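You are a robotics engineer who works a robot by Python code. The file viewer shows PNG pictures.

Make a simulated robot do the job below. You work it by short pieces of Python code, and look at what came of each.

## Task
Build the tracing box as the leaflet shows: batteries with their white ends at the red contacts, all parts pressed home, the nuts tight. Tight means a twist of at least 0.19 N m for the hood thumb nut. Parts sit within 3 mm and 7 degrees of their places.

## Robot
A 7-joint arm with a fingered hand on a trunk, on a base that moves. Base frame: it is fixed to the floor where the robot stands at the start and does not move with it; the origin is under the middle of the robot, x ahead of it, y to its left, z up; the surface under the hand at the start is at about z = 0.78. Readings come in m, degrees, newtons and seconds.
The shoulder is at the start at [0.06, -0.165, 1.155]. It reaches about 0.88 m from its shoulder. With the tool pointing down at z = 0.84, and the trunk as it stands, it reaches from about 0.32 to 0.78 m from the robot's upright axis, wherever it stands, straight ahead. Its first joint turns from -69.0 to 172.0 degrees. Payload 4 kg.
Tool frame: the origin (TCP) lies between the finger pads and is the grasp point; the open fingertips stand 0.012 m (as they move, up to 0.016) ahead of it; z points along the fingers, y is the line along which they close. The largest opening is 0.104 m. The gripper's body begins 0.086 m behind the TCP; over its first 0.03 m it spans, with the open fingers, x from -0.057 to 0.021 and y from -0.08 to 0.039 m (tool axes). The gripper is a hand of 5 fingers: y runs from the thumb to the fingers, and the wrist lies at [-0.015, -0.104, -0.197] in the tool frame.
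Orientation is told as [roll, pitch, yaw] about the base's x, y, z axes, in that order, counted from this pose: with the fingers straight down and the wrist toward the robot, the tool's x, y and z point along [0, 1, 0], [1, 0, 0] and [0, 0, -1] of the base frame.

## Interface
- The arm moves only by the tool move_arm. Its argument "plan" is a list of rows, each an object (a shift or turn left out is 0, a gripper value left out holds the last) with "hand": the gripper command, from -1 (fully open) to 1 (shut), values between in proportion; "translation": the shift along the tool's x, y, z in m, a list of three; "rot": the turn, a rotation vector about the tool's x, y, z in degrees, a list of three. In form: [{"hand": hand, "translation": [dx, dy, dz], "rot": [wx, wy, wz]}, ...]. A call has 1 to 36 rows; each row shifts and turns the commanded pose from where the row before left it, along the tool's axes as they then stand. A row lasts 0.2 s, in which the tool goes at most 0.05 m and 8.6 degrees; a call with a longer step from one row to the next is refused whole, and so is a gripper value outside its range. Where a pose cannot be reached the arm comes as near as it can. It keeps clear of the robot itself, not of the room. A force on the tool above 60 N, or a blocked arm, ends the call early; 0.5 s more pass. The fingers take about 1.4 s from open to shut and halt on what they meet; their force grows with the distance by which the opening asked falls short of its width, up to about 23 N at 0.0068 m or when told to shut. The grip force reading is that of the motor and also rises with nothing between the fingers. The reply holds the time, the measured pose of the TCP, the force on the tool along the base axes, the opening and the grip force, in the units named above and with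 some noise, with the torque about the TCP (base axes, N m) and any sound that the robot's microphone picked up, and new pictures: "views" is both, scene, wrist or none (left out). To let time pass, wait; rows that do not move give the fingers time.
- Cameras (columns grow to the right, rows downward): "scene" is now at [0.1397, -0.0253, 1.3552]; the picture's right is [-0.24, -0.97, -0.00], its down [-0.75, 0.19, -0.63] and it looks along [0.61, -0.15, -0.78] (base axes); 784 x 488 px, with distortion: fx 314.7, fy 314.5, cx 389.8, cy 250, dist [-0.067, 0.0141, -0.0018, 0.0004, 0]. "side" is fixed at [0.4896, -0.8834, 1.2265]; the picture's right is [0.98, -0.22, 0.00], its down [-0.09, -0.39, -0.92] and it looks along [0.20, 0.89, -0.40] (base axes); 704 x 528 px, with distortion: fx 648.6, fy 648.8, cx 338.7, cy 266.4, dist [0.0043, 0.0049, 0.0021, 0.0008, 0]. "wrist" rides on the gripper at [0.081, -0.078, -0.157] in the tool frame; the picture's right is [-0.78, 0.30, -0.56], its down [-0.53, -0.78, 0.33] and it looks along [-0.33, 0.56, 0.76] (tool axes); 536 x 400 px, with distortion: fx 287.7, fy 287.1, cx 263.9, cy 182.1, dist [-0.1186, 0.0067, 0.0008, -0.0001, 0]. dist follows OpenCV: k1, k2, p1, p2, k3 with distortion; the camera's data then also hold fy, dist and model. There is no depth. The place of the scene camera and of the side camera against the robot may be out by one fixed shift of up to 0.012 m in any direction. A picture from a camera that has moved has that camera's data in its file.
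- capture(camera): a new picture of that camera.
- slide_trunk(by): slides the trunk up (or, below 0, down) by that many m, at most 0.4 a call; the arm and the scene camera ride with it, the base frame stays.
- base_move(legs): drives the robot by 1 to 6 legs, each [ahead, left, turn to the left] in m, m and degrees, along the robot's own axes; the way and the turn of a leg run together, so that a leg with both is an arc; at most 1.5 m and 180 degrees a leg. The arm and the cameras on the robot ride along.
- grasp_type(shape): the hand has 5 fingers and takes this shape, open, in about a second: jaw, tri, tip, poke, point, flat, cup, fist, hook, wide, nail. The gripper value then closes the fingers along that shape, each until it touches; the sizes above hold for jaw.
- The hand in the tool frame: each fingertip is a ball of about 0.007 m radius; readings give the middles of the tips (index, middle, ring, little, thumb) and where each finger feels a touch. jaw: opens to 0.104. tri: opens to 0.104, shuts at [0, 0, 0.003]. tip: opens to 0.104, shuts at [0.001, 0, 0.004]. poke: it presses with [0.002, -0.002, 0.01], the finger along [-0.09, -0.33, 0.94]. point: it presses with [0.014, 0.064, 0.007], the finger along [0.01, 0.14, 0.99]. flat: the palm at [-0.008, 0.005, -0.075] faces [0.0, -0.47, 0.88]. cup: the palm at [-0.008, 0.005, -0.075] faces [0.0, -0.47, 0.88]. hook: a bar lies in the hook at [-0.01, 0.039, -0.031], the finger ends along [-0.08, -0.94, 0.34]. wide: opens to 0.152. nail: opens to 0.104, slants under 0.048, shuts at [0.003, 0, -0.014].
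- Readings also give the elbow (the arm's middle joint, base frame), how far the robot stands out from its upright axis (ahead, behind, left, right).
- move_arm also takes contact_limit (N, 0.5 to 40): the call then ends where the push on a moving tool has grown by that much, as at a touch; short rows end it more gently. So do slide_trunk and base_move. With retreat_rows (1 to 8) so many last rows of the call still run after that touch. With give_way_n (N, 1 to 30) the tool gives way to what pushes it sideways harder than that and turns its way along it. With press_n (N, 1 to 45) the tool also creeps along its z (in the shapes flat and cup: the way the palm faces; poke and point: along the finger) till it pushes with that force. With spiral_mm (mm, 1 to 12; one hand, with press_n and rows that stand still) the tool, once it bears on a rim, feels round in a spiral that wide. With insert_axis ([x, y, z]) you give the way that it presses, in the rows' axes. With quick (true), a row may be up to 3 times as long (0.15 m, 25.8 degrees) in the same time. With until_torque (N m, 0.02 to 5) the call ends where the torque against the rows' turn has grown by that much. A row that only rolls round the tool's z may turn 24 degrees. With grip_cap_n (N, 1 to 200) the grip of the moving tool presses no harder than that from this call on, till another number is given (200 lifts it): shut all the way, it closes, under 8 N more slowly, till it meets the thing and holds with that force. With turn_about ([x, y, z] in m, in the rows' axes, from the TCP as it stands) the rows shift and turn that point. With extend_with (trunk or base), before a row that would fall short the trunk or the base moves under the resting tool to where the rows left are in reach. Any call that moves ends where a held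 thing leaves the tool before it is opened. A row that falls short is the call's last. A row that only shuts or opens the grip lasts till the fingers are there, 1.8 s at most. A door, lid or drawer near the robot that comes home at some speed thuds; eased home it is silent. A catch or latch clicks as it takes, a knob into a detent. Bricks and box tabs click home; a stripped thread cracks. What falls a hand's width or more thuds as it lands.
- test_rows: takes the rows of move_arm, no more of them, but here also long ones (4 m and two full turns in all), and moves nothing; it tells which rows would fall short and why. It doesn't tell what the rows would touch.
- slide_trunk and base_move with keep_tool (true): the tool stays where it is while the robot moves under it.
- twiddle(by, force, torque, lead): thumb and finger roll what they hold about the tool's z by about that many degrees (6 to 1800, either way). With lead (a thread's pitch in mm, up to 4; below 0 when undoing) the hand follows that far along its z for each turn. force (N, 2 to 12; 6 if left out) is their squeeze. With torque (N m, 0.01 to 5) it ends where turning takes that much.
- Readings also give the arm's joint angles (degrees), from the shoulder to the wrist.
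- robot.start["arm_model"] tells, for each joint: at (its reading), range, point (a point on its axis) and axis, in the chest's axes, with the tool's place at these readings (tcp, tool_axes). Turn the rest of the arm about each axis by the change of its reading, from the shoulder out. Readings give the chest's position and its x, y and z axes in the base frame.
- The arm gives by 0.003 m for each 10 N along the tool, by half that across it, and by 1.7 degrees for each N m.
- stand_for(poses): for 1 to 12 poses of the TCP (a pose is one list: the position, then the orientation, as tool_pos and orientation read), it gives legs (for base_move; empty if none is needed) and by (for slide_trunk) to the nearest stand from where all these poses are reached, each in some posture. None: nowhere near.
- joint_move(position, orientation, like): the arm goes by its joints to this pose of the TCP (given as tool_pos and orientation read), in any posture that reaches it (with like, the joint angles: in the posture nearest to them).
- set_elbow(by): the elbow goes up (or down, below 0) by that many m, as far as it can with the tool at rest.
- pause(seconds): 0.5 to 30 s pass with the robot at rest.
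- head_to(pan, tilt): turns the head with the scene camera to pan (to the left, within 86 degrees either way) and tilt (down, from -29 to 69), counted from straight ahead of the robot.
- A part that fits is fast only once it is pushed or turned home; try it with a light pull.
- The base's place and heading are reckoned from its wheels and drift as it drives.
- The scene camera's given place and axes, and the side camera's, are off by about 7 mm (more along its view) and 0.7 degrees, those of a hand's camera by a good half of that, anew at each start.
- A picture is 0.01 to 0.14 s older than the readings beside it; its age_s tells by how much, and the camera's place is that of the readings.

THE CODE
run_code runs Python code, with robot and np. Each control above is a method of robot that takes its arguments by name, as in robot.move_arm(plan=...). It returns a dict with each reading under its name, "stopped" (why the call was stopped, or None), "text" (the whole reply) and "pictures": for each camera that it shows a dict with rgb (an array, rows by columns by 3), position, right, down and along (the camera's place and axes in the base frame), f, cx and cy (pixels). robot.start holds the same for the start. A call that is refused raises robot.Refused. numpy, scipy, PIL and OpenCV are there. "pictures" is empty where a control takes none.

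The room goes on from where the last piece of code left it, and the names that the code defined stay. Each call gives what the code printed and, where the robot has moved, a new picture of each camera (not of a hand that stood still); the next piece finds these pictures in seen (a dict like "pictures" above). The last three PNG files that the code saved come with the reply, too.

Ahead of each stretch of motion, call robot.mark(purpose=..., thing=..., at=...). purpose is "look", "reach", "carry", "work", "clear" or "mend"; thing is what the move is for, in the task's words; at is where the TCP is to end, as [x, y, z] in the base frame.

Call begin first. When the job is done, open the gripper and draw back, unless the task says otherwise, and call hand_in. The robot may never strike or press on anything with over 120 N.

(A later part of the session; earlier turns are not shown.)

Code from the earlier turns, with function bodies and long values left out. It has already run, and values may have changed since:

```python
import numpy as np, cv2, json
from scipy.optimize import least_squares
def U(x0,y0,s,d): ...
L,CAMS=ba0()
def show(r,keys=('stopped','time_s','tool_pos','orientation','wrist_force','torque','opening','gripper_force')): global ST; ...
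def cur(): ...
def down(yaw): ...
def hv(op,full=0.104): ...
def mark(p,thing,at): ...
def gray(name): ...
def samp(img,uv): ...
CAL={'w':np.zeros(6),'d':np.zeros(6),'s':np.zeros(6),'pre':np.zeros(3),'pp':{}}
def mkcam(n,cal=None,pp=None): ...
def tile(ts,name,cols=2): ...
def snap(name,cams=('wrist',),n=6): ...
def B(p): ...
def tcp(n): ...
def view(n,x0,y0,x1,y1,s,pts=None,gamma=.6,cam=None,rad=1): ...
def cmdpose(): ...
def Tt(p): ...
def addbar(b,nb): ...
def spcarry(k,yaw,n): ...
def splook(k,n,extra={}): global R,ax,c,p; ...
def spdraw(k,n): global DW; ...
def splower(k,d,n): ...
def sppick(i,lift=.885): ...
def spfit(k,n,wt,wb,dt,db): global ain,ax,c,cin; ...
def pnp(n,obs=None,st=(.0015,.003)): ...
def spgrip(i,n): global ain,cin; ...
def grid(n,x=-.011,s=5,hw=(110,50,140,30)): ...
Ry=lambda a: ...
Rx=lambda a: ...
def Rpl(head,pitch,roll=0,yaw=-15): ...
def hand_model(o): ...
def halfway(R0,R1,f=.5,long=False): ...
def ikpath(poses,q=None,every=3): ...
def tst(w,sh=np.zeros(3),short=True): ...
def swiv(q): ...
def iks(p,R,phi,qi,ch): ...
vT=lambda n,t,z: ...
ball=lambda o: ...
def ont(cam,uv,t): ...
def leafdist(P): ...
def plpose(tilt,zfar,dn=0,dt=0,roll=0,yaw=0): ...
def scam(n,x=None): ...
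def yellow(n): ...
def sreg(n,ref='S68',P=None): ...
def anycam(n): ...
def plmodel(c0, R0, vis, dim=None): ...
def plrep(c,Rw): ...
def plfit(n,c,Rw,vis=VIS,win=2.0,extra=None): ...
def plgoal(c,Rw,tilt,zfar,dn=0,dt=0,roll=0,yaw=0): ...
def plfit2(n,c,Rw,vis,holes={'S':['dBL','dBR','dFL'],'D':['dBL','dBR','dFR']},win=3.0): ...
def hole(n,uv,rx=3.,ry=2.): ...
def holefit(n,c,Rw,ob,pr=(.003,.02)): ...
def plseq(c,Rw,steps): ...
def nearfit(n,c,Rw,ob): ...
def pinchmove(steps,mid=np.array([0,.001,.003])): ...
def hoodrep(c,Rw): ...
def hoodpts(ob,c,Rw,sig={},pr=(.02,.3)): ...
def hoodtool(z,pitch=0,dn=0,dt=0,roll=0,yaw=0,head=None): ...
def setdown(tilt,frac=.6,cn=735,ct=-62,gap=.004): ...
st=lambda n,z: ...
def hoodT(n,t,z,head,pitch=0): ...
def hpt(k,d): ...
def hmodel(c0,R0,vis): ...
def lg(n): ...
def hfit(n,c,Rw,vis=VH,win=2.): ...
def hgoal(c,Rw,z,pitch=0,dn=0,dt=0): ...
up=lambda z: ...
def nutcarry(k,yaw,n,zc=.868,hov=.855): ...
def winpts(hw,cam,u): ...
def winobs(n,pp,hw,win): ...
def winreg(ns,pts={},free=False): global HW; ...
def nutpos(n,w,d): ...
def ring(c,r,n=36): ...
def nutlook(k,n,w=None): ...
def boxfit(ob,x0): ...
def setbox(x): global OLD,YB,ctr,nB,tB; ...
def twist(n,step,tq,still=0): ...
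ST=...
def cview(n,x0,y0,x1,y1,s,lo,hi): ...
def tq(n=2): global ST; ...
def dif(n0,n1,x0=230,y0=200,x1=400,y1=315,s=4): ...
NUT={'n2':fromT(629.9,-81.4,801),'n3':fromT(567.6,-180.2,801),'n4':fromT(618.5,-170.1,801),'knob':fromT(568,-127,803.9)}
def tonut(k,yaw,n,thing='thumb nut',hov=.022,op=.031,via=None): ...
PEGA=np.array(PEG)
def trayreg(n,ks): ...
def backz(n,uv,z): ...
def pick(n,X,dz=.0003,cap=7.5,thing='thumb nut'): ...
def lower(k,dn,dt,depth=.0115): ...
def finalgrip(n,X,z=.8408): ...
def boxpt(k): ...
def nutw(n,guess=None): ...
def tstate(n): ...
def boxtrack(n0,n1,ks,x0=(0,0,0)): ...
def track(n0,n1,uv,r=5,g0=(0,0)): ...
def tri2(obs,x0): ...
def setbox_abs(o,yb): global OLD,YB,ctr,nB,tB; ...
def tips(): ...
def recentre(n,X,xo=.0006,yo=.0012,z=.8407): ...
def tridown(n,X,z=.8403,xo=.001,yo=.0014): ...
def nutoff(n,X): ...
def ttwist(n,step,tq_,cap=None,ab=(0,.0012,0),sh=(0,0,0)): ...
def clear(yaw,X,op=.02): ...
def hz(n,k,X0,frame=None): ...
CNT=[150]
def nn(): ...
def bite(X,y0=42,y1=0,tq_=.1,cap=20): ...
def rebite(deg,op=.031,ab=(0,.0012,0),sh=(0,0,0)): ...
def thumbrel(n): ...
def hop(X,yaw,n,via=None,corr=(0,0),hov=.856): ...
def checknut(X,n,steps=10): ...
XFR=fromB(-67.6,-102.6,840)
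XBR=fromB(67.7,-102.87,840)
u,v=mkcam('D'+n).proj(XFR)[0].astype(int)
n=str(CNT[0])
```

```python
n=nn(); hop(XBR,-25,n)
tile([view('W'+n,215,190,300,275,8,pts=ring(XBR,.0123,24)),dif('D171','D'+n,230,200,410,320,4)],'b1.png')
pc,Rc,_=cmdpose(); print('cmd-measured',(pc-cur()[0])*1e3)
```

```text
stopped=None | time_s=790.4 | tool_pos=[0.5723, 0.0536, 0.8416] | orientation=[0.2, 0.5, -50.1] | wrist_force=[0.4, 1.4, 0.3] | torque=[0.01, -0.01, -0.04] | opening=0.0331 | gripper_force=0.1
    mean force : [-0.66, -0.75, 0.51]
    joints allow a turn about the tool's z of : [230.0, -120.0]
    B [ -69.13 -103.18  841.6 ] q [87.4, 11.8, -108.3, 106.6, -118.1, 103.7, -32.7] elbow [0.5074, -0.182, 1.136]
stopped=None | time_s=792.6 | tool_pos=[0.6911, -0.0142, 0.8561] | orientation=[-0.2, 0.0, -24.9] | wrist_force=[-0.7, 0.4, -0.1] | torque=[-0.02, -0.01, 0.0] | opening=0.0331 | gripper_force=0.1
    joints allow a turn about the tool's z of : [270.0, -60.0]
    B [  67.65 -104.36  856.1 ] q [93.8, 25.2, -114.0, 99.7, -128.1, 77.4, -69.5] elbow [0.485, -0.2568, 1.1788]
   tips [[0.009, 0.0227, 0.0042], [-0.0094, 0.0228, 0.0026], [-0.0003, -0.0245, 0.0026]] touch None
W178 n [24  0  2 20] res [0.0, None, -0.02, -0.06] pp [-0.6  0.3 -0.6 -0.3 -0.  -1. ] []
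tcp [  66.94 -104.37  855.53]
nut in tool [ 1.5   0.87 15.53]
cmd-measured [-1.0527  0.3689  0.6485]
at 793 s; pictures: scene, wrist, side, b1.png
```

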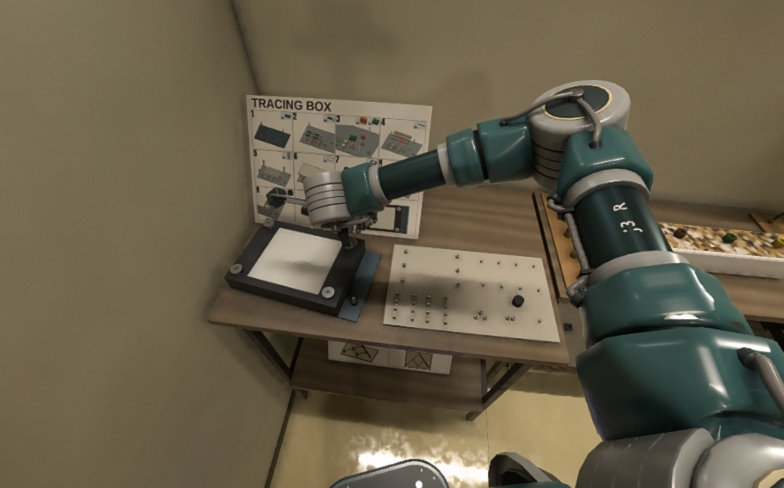

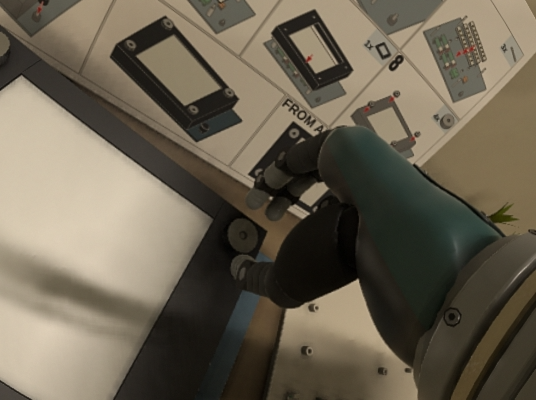

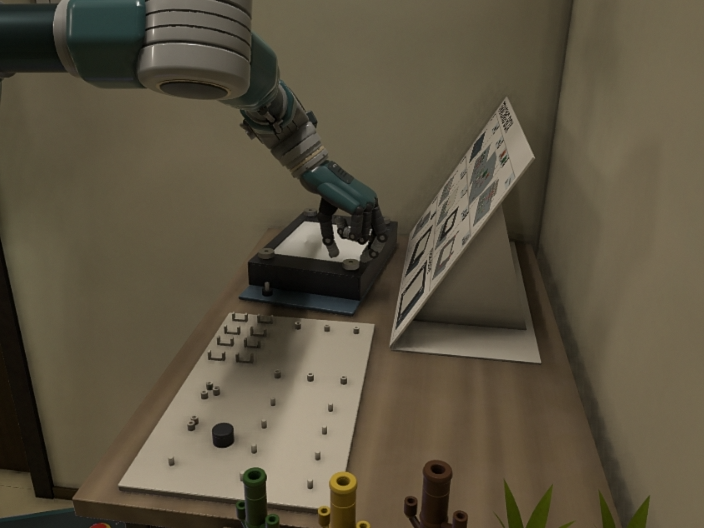

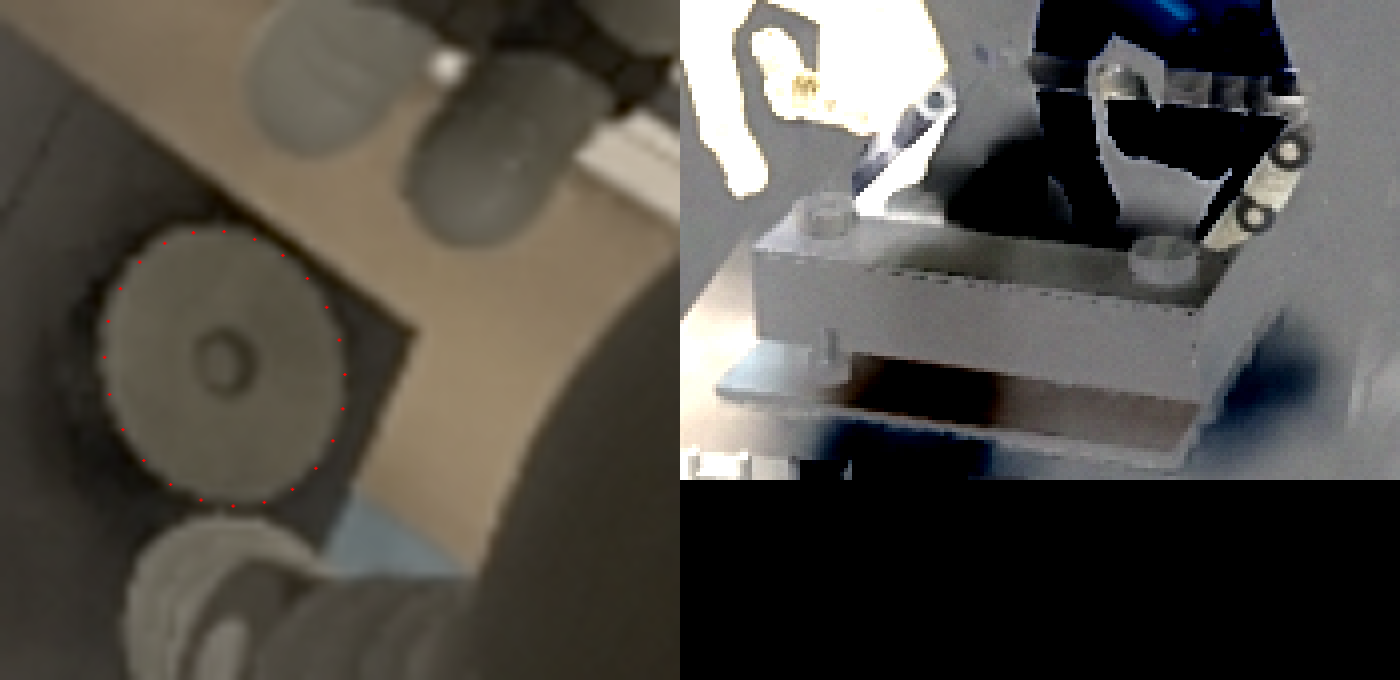

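```python
XBR=backz('W'+n,U(215,190,8,{'a':(224,364)})['a'],.840); print(B(XBR))
tridown('W'+n,XBR+[.0005,-.0002,0],z=.8404,xo=.0013); off=nutoff(nn(),XBR)
pc,Rc,_=cmdpose(); print('cmd-measured',(pc-cur()[0])*1e3)
if not ST['stopped'] and .3<off[0]<2.8 and abs(off[1]-1.3)<2 and -.2<off[2]<2.2:
    mark('work','thumb nut',cur()[0])
    r=show(robot.move_arm(plan=[{'hand':1}],grip_cap_n=20)); tips(); off=nutoff(nn(),XBR)
    if .3<off[0]<2.8 and -.3<off[2]<2.0 and ST['fingertips'][4][1]<-.0145 and ST['fingertips'][0][1]>.014:
        ttwist(8,2.5,.24); off=nutoff(nn(),XBR)
n=str(CNT[0]); u,v=mkcam('D'+n).proj(XBR)[0].astype(int)
tile([thumbrel(n),view('D'+n,u-30,v-35,u+30,v+20,12)],'b1.png')
```

```text
[  67.62 -102.44  840.  ]
stopped=None | time_s=793.7 | tool_pos=[0.6901, -0.0144, 0.8399] | orientation=[-0.2, -0.1, -24.9] | wrist_force=[-0.2, 0.9, 0.5] | torque=[-0.01, 0.01, 0.02] | opening=0.0331 | gripper_force=0.1
    joints allow a turn about the tool's z of : [280.0, -70.0]
    B [  66.88 -105.02  839.9 ] tips [0.009, 0.0227, 0.0042] [-0.0003, -0.0245, 0.0026]
W179 n [24  0  2 20] res [0.0, None, 0.05, -0.0] pp [ 0.5  0.4  1.1  0.1 -0.8 -1.9] []
tcp [  67.12 -104.47  840.96]
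nut in tool [1.99 0.65 0.95]
cmd-measured [0.3623 1.1914 1.8056]
stopped=None | time_s=796.0 | tool_pos=[0.6898, -0.0143, 0.8398] | orientation=[-0.3, 0.0, -24.9] | wrist_force=[-2.5, -1.8, 0.7] | torque=[-0.02, 0.01, -0.01] | opening=0.0189 | gripper_force=18.8
    mean force : [-0.16, -0.33, 0.04]
    touch : [[0.0063, 0.0126, 0.0044], [-0.0071, 0.011, 0.0031], None, None, [0.001, -0.0113, 0.0014]]
    joints allow a turn about the tool's z of : [280.0, -70.0]
   tips [[0.0085, 0.0175, 0.0045], [-0.0086, 0.016, 0.0035], [-0.0002, -0.0154, 0.0024]] touch [[0.0063, 0.0126, 0.0044], [-0.0071, 0.011, 0.0031], [0.001, -0.0113, 0.0014]]
W180 n [24  0  2 20] res [-0.0, None, 0.06, 0.03] pp [ 0.1  0.5  0.7 -0.4 -0.8 -2.2] []
tcp [  66.39 -104.62  840.53]
nut in tool [2.09 1.39 0.52]
stopped=None | time_s=798.6 | tool_pos=[0.6909, -0.0127, 0.8406] | orientation=[0.2, 0.1, -44.5] | wrist_force=[-0.9, -1.4, 0.2] | torque=[0.02, -0.02, 0.18] | opening=0.0174 | gripper_force=19.9
    touch : [[0.0071, 0.012, 0.0034], [-0.0058, 0.0121, 0.0039], None, None, [-0.0003, -0.0111, 0.0022]]
    joints allow a turn about the tool's z of : [260.0, -90.0]
   tips [[0.0088, 0.0162, 0.004], [-0.0084, 0.0163, 0.0034], [-0.0008, -0.0149, 0.002]] touch [[0.0071, 0.012, 0.0034], [-0.0058, 0.0121, 0.0039], [-0.0003, -0.0111, 0.0022]]
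   force in tool [-1.6  0.3 -0.2]
W181 n [19  0  0 17] res [0.01, None, None, 0.01] pp [-0.3  0.2 -0.2 -0.6  0.5  3.9] []
tcp [  66.33 -103.1   840.44]
nut in tool [0.97 1.08 0.44]
at 799 s; pictures: scene, wrist, side, b1.png
```

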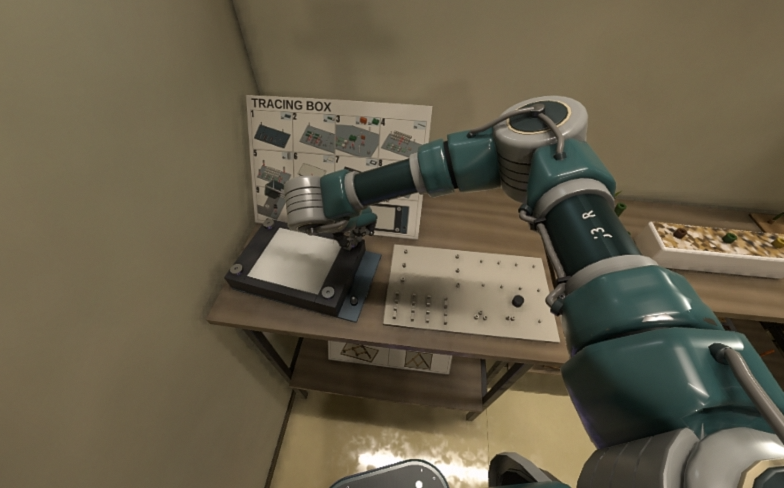

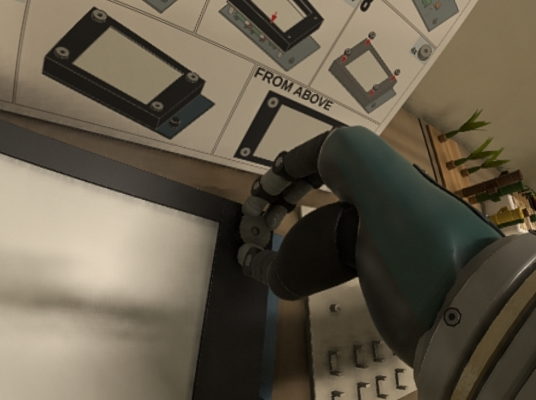

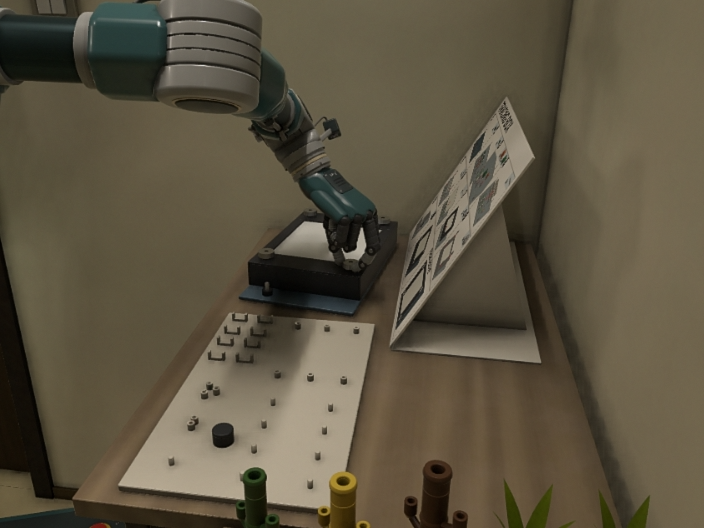

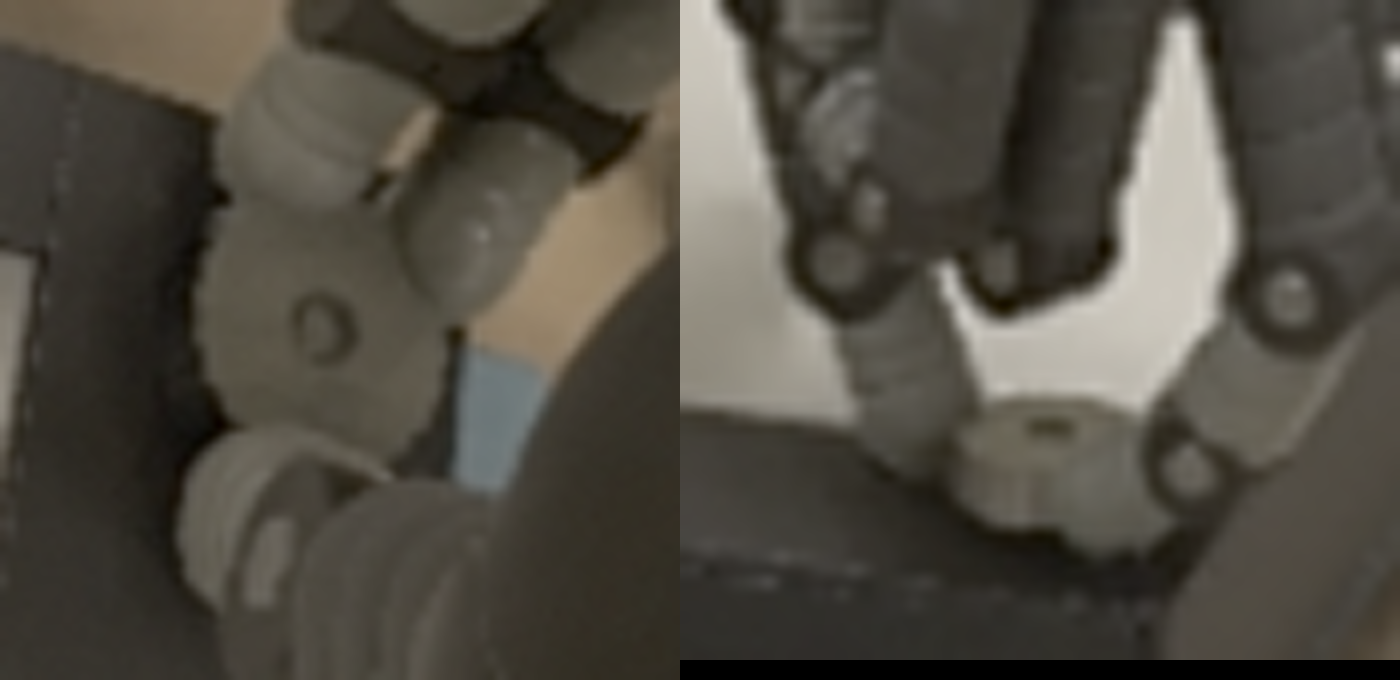

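```python
import inspect
ttwist(3,2.4,.08,cap=200); tq(2); tips()
```

```text
stopped=None | time_s=799.6 | tool_pos=[0.6907, -0.0123, 0.8406] | orientation=[0.2, -0.2, -51.7] | wrist_force=[-0.8, -1.3, -0.4] | torque=[0.01, 0.01, 0.24] | opening=0.017 | gripper_force=22.9
    touch : [[0.0072, 0.0121, 0.0034], [-0.0062, 0.0111, 0.0029], None, None, [-0.001, -0.0101, 0.002]]
    joints allow a turn about the tool's z of : [250.0, -90.0]
   tips [[0.0103, 0.0159, 0.0023], [-0.0091, 0.0149, 0.0027], [-0.0008, -0.0149, 0.002]] touch [[0.0072, 0.0121, 0.0034], [-0.0062, 0.0111, 0.0029], [-0.001, -0.0101, 0.002]]
   force in tool [-1.4  0.5  0.4]
    [0.0, 0.02, 0.23] [-1.11, -1.56, -0.04] 22.9
    [0.0, 0.01, 0.25] [-2.0, -1.07, 0.45] 22.8
   tips [[0.0103, 0.0159, 0.0023], [-0.0091, 0.0149, 0.0027], [-0.0008, -0.0149, 0.002]] touch [[0.0072, 0.0124, 0.0025], [-0.0069, 0.0125, 0.0027], [0.0001, -0.0104, 0.0018]]
at 801 s; pictures: scene, wrist, side
```

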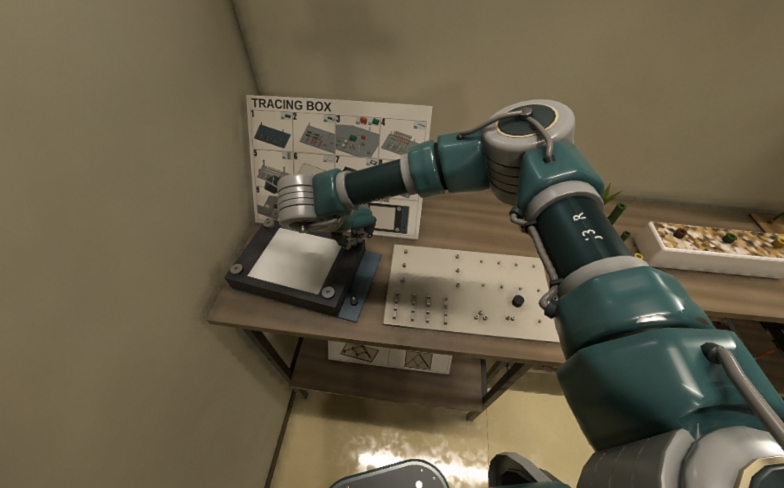

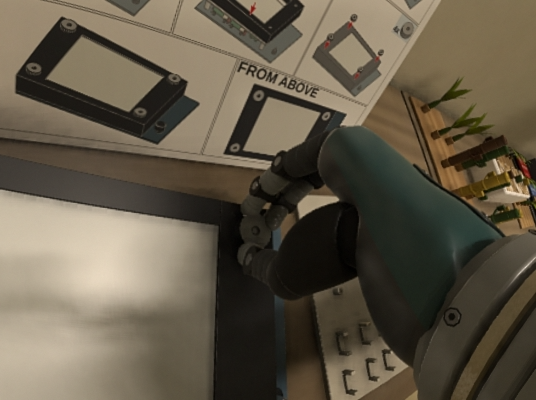

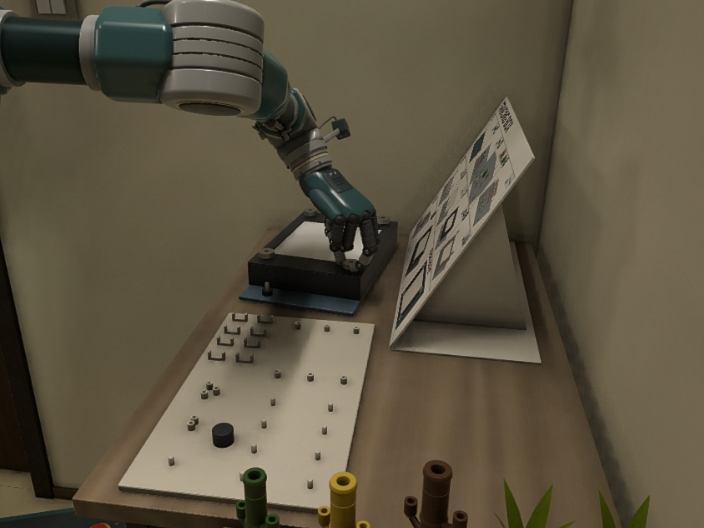

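```python
mark('clear','thumb nut',cur()[0])
r=show(robot.move_arm(plan=[{'hand':hv(.032)}])); tips()
print(NUT, L['shaft'], YB)
print(cmdpose())
```

```text
stopped=None | time_s=802.1 | tool_pos=[0.6911, -0.0123, 0.841] | orientation=[0.2, -0.1, -52.0] | wrist_force=[0.3, -0.3, 0.5] | torque=[0.0, -0.02, 0.02] | opening=0.0317 | gripper_force=0.1
    mean force : [0.07, -0.01, -0.58]
    joints allow a turn about the tool's z of : [250.0, -90.0]
   tips [[0.0087, 0.0226, 0.0035], [-0.0093, 0.0227, 0.0036], [-0.0004, -0.0238, 0.0032]] touch None
{'n2': array([ 0.5589, -0.3017,  0.801 ]), 'n3': array([ 0.4661, -0.3707,  0.801 ]), 'n4': array([ 0.5165, -0.3797,  0.801 ]), 'knob': array([ 0.4848, -0.3221,  0.8039])} [0.5686 0.0068 0.8075] -29.21890755706046
(array([ 0.6907, -0.0128,  0.8416]), array([[ 0.7898,  0.6134,  0.0021],
       [ 0.6134, -0.7898, -0.0025],
       [ 0.0002,  0.0033, -1.    ]]), np.float64(0.000799207383622158))
at 802 s; pictures: scene, wrist, side
```

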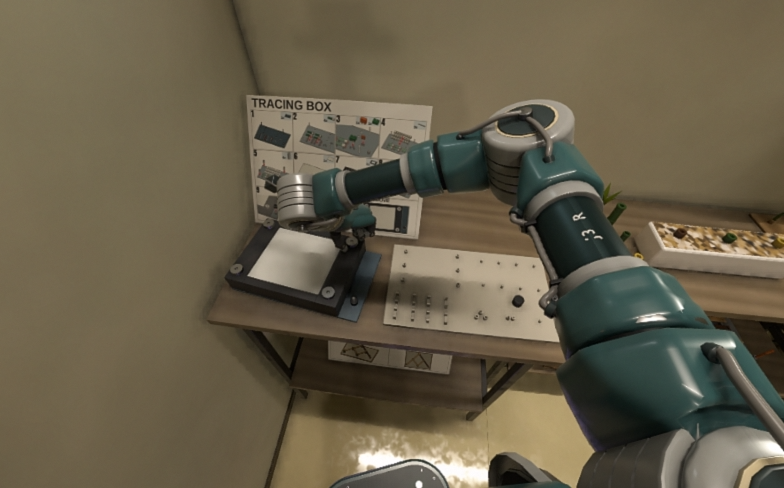

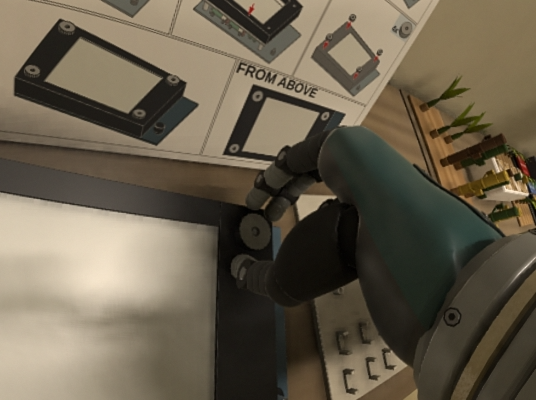

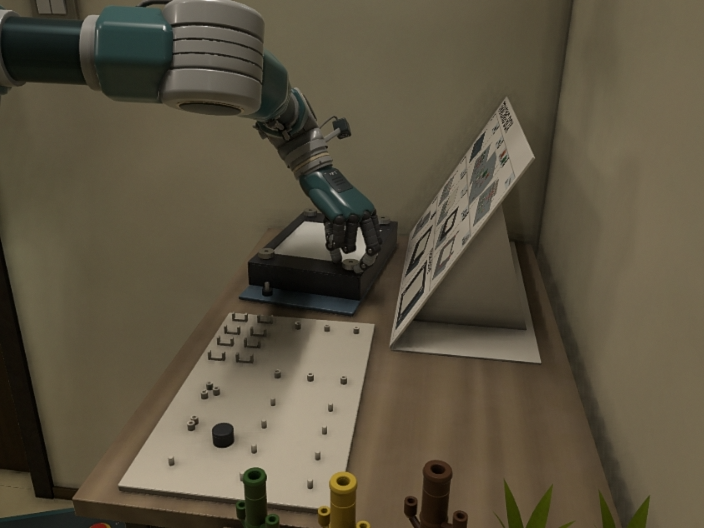

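```python
print(ST['fingertips'])
n=nn(); snap(n,('wrist','side','scene')); print(n)
K=NUT['knob']; print({k:np.round(Tt(v),1) for k,v in L.items() if k[0] in 'qu' and np.linalg.norm((v-K)[:2])<.09})
print(type(PEGA), np.round([Tt(p) for p in (PEGA.values() if isinstance(PEGA,dict) else PEGA)],1))
tile([view('W'+n,0,0,300,180,4),view('W'+n,220,0,450,180,4)],'b1.png',1)
tile([view('D'+n,190,400,260,470,8),view('D'+n,230,255,300,325,8,pts=L['shaft'][None],cam=anycam('D'+n))],'b2.png',2)
```

```text
[[0.0087, 0.0226, 0.0035], [-0.0093, 0.0227, 0.0036], [-0.0254, -0.0068, -0.0576], [-0.0372, -0.0094, -0.0621], [-0.0004, -0.0238, 0.0032]]
182
{'q0': array([603.2, -58.5, 797. ]), 'q1': array([603.2, -97.8, 797. ]), 'q2': array([ 603.2, -137. ,  797. ]), 'q3': array([ 602.8, -175.7,  797. ]), 'q4': array([ 529.2, -166.8,  797. ]), 'u4': array([533.9, -48.5, 796.5]), 'u6': array([523.2, -57.4, 796.5]), 'u7': array([ 528.7, -104. ,  796.5]), 'u8': array([ 528.4, -113.3,  796.5])}
<class 'numpy.ndarray'> [[ 603.2  -58.8  797. ]
 [ 603.   -97.5  797. ]
 [ 603.4 -137.9  797. ]
 [ 602.7 -176.6  797. ]
 [ 528.4 -167.9  797. ]
 [ 668.1  -57.8  797. ]
 [ 668.1  -97.8  797. ]
 [ 668.3 -138.2  797. ]
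 [ 668.3 -177.9  797. ]]
at 802 s; pictures: b1.png, b2.png
```

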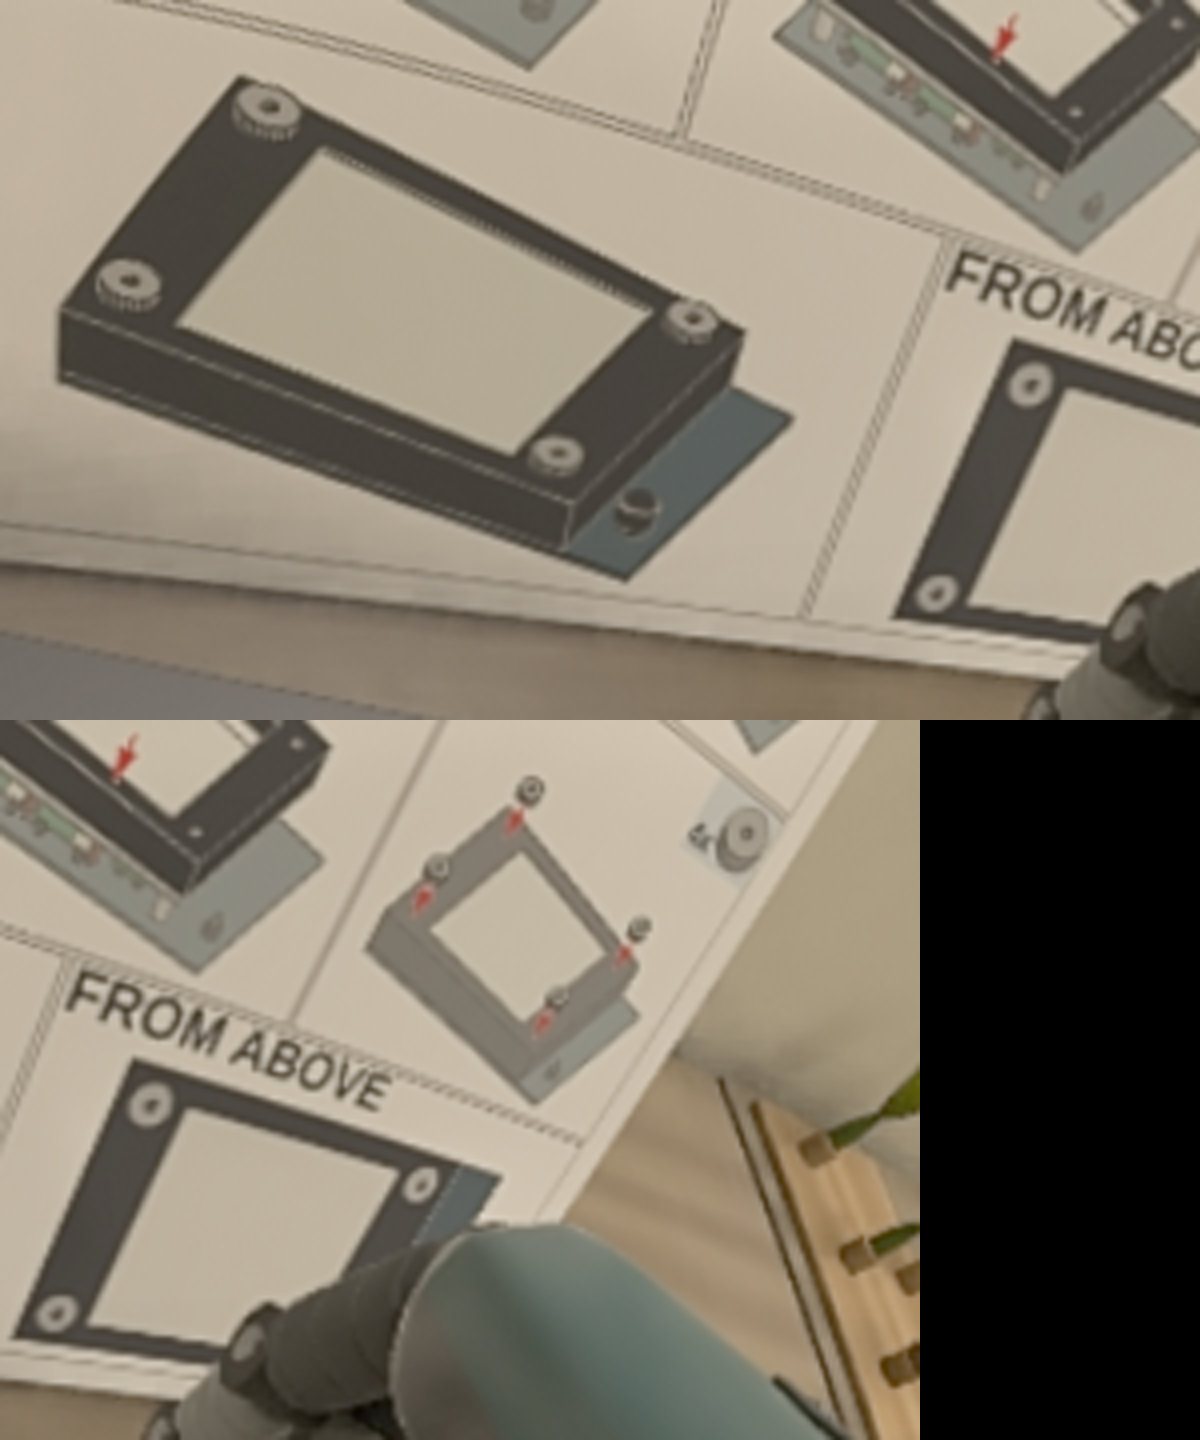

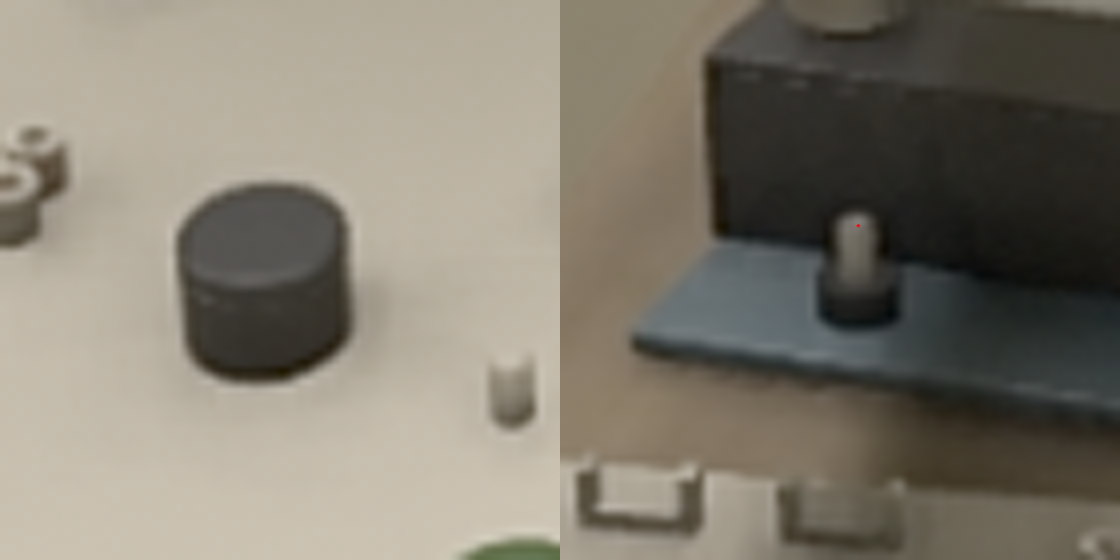

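```python
def tri_caps(o):
    yt=.007+o/2; C=[]
    for x in(.0088,-.0093):
        a=np.array([x,yt,.0035]); b=np.array([x*.85,yt+.015,-.0045]); c=np.array([x*.8,.033+.75*yt,-.031]); d=np.array([x*.7,.031,-.08])
        C+=[(a,b,.0073),(b,c,.009),(c,d,.011)]
    C+=[(np.array([0,-yt-.001,.003]),np.array([0,-yt-.012,-.019]),.008)]
    return C
obs=[L[k] for k in L if k[0] in 'qu' and np.linalg.norm((L[k]-K)[:2])<.09]; oks=[k for k in L if k[0] in 'qu' and np.linalg.norm((L[k]-K)[:2])<.09]
for yaw in(-10,-20,-29,-37,-50,-60,-70,-80,-90):
    R=down(yaw); best=(9,None)
    for a,b,rr in tri_caps(.029):
        for s in np.linspace(0,1,11):
            q=np.r_[K[:2],.8025]+R@(a+(b-a)*s-[0,.0012,0])
            for k,o_ in zip(oks,obs):
                rp=.0025 if k[0]=='q' else .0045
                dh=max(0,np.linalg.norm((q-o_)[:2])-rp); dv=max(0,q[2]-o_[2]); d=np.hypot(dh,dv)-rr
                if d<best[0]: best=(d,k)
    print(yaw,round(best[0]*1e3,1),best[1])
```

```text
-10 1.8 q2
-20 0.4 q2
-29 1.0 q2
-37 2.2 q2
-50 0.5 q2
-60 1.2 q2
-70 3.9 q2
-80 7.4 q2
-90 10.8 q2
at 802 s; pictures: none, as the robot has not moved
```

```python
n=nn()
tonut('knob',-80,n,thing='knob',hov=.020)
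print(n)
ks=[k for k in L if k[0] in 'qu' and len(k)==2]
c=mkcam('W'+n)
print({k:c.proj(L[k])[0].round(1).tolist() for k in ks})
P=np.vstack([np.array([L[k] for k in ks]),ring(K,.0105)])
tile([view('W'+n,100,130,460,400,3,pts=P)],'b1.png',1)
```

```text
stopped=None | time_s=805.7 | tool_pos=[0.4844, -0.3229, 0.8231] | orientation=[0.0, 0.0, -79.7] | wrist_force=[-1.2, -0.5, 0.9] | torque=[0.04, 0.01, -0.01] | opening=0.0317 | gripper_force=0.2
    joints allow a turn about the tool's z of : [250.0, -100.0]
    B [  37.94 -474.68  823.1 ] q [90.4, 74.3, -120.6, 127.9, -134.0, 95.2, -38.7] elbow [0.2746, -0.4504, 1.1559]
183
{'q0': [124.9, 247.2], 'q1': [178.8, 217.5], 'q2': [222.1, 193.8], 'q3': [256.8, 175.4], 'q4': [294.6, 255.7], 'q5': [74.8, 155.1], 'q6': [133.0, 136.2], 'q7': [180.0, 121.3], 'q8': [219.0, 110.1], 'u1': [-25.9, 179.9], 'u2': [2.8, 245.3], 'u3': [38.6, 312.0], 'u4': [170.9, 355.5], 'u5': [168.7, 381.0], 'u6': [192.3, 359.6], 'u7': [241.2, 305.2], 'u8': [250.4, 297.2]}
at 806 s; pictures: scene, wrist, side, b1.png
```

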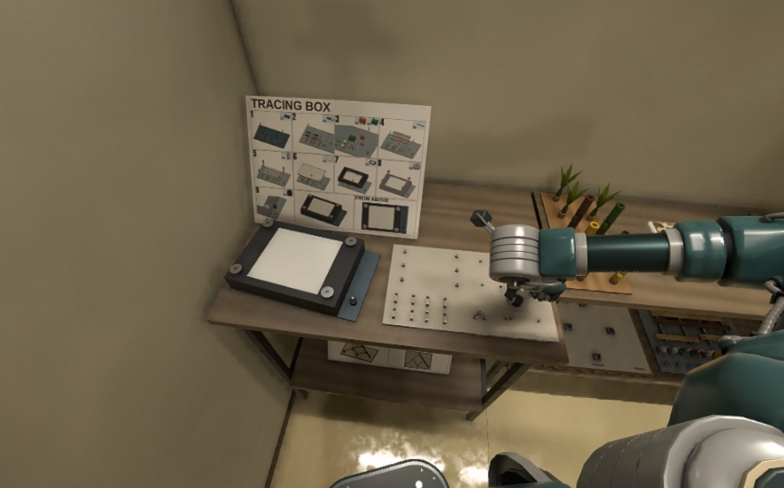

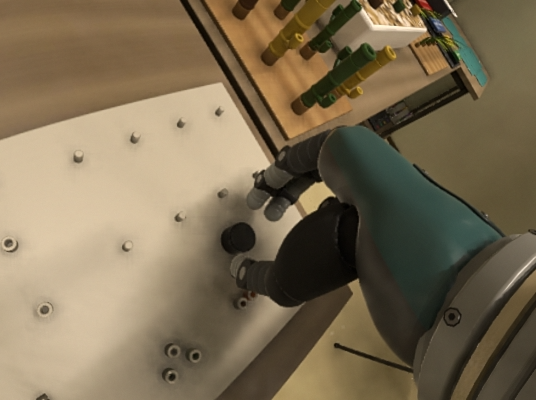

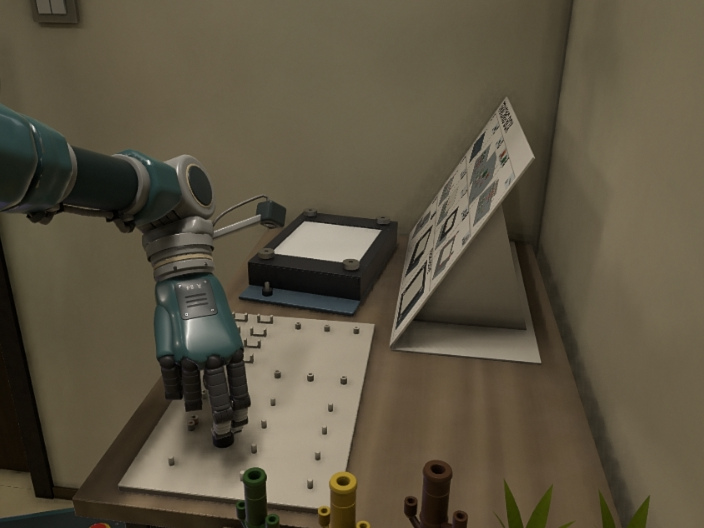

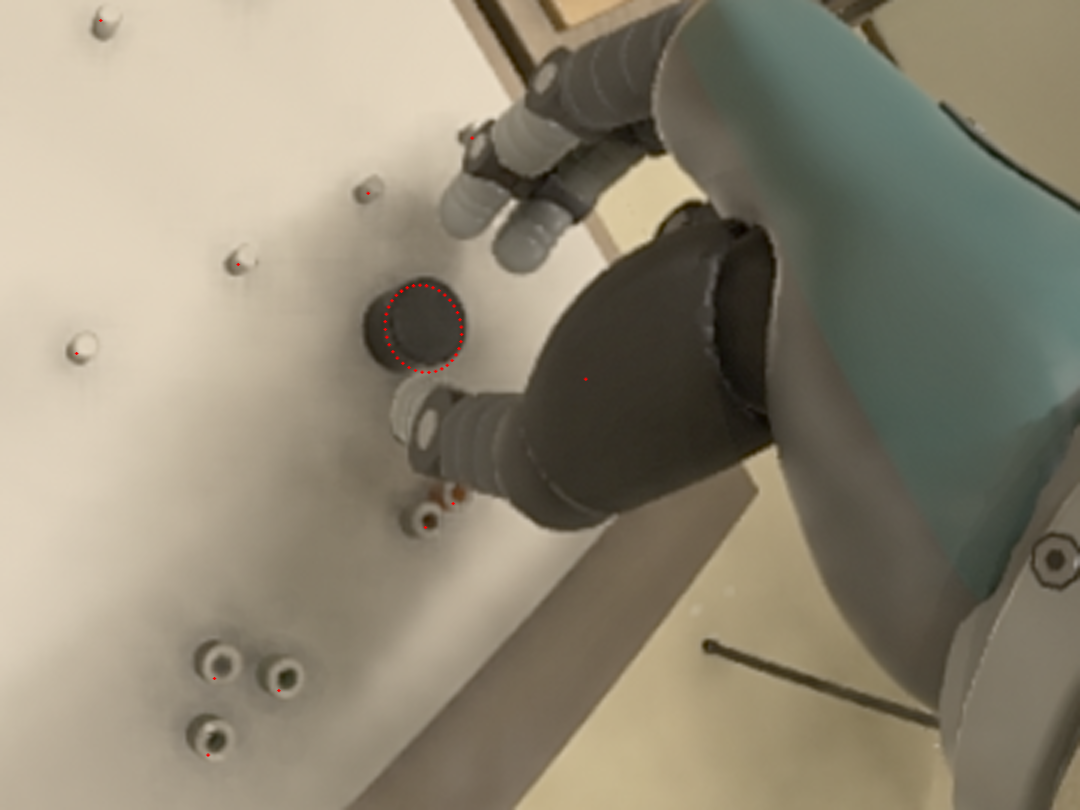

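```python
tile([view('W183',215,270,275,325,12,gamma=.7),view('W183',210,212,270,267,12,gamma=.45),view('D183',170,395,250,455,9,gamma=.6)],'b1.png',2)
W='W183'
ex={k:hole(W,uv,2.8,2.8) for k,uv in dict(u3=(44.5,310),u2=(9.5,244),u4=(173,350.5),u5=(171.5,376),u6=(195,355.5),u7=(242.5,303)).items()}
print(ex)
pp,e=pnp(W,ex); print((pp*1e3).round(1),e,{k:(mkcam(W,pp=pp).proj(L[k])[0]-ex[k]).round(1).tolist() for k in ex})
```

```text
{'u3': array([ 42.2963, 311.4061]), 'u2': array([  8.7273, 241.3705]), 'u4': array([173.6419, 351.2571]), 'u5': array([171.0352, 375.8678]), 'u6': array([194.5502, 355.0359]), 'u7': array([242.4213, 303.1384])}
[ 0.8  2.9  1.6 -0.   0.6  4.2] 0.2178213037565797 {'u3': [1.4, -4.2], 'u2': [-0.1, 0.1], 'u4': [-0.3, -0.3], 'u5': [0.1, 0.3], 'u6': [-0.1, 0.1], 'u7': [0.2, -1.0]}
at 806 s; pictures: b1.png
```

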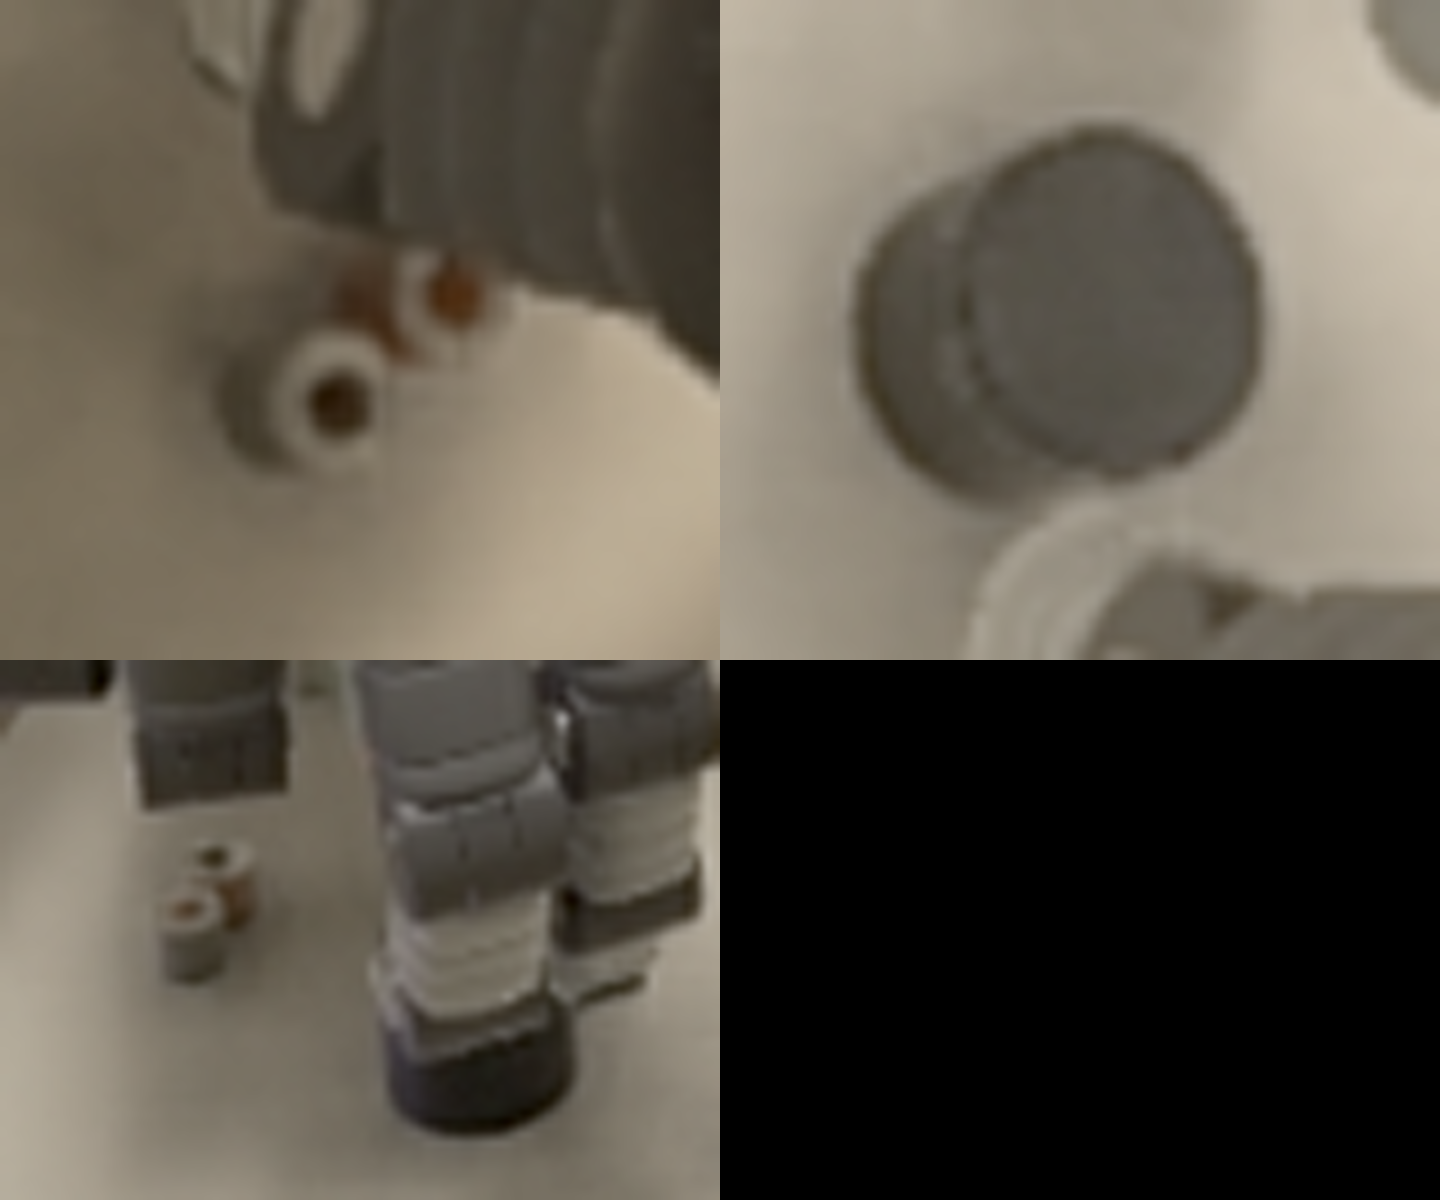

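```python
def rimfit(n,c0,r0,z=None,angs=None,win=2.5,sign=1,freer=True):
    """fit a horizontal circle (dark inside) to the outline in picture n"""
    G=gray(n); cam=mkcam(n); x=np.r_[c0[:2],r0]; z=c0[2]
    a=np.radians(angs); 
    def pts(x): return np.c_[x[0]+x[2]*np.cos(a),x[1]+x[2]*np.sin(a),z+0*a]
    for it in range(4):
        uv=cam.proj(pts(x)); nr=cam.proj(pts(x+[0,0,.0005]))-uv; nr/=np.linalg.norm(nr,axis=1)[:,None]
        s=np.linspace(-win,win,41); E=[]
        for p,d in zip(uv,nr):
            g=np.gradient(samp(G,p+s[:,None]*d))*sign; g=np.clip(g-.4*g.max(),0,None); E.append(p+d*(g@s)/g.sum())
        E=np.array(E)
        o=least_squares(lambda y:np.r_[((cam.proj(pts(y))-E)*nr).sum(1)/.15,(y[2]-r0)/(.001 if freer else .00001)],x,x_scale=.001,loss='soft_l1'); x=o.x
    return np.r_[x[:2],z],x[2],np.abs(o.fun[:-1]).mean()*.15
ex.pop('u3'); pp,e=pnp(W,ex); CAL['pp'][W]=pp
X=backz(W,np.array([242.0,236.5]),.8039); p,R=tcp(W); print(Tt(X),Tt(p),(R.T@(X-p)*1e3).round(2))
cam=mkcam(W); A=np.arange(0,360,6); uv=cam.proj(ring(X,.0105,60)); c=cam.proj(X)[0]; ia=np.degrees(np.arctan2(*(uv-c).T[::-1])); sel=A[(ia>-130)&(ia<60)]
X2,r2,e=rimfit(W,X,.0105,angs=sel); print(Tt(X2),r2,e,(R.T@(X2-p)*1e3).round(2))
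tile([view(W,210,212,270,267,12,gamma=.45,pts=np.vstack([ring(X2,r2),ring(X2-[0,0,.0149],r2)]),rad=2)],'b1.png',1)
print(cmdpose()[0],cur()[0])
```

```text
[ 568.32 -126.76  803.9 ] [ 567.67 -124.81  824.76] [-0.45  2.01 20.86]
[ 568.14 -127.08  803.9 ] 0.01094792311016908 0.10032825688546167 [-0.78  2.19 20.86]
[ 0.4845 -0.3219  0.8237] [ 0.4844 -0.3229  0.8231]
at 806 s; pictures: scene, wrist, side, b1.png
```

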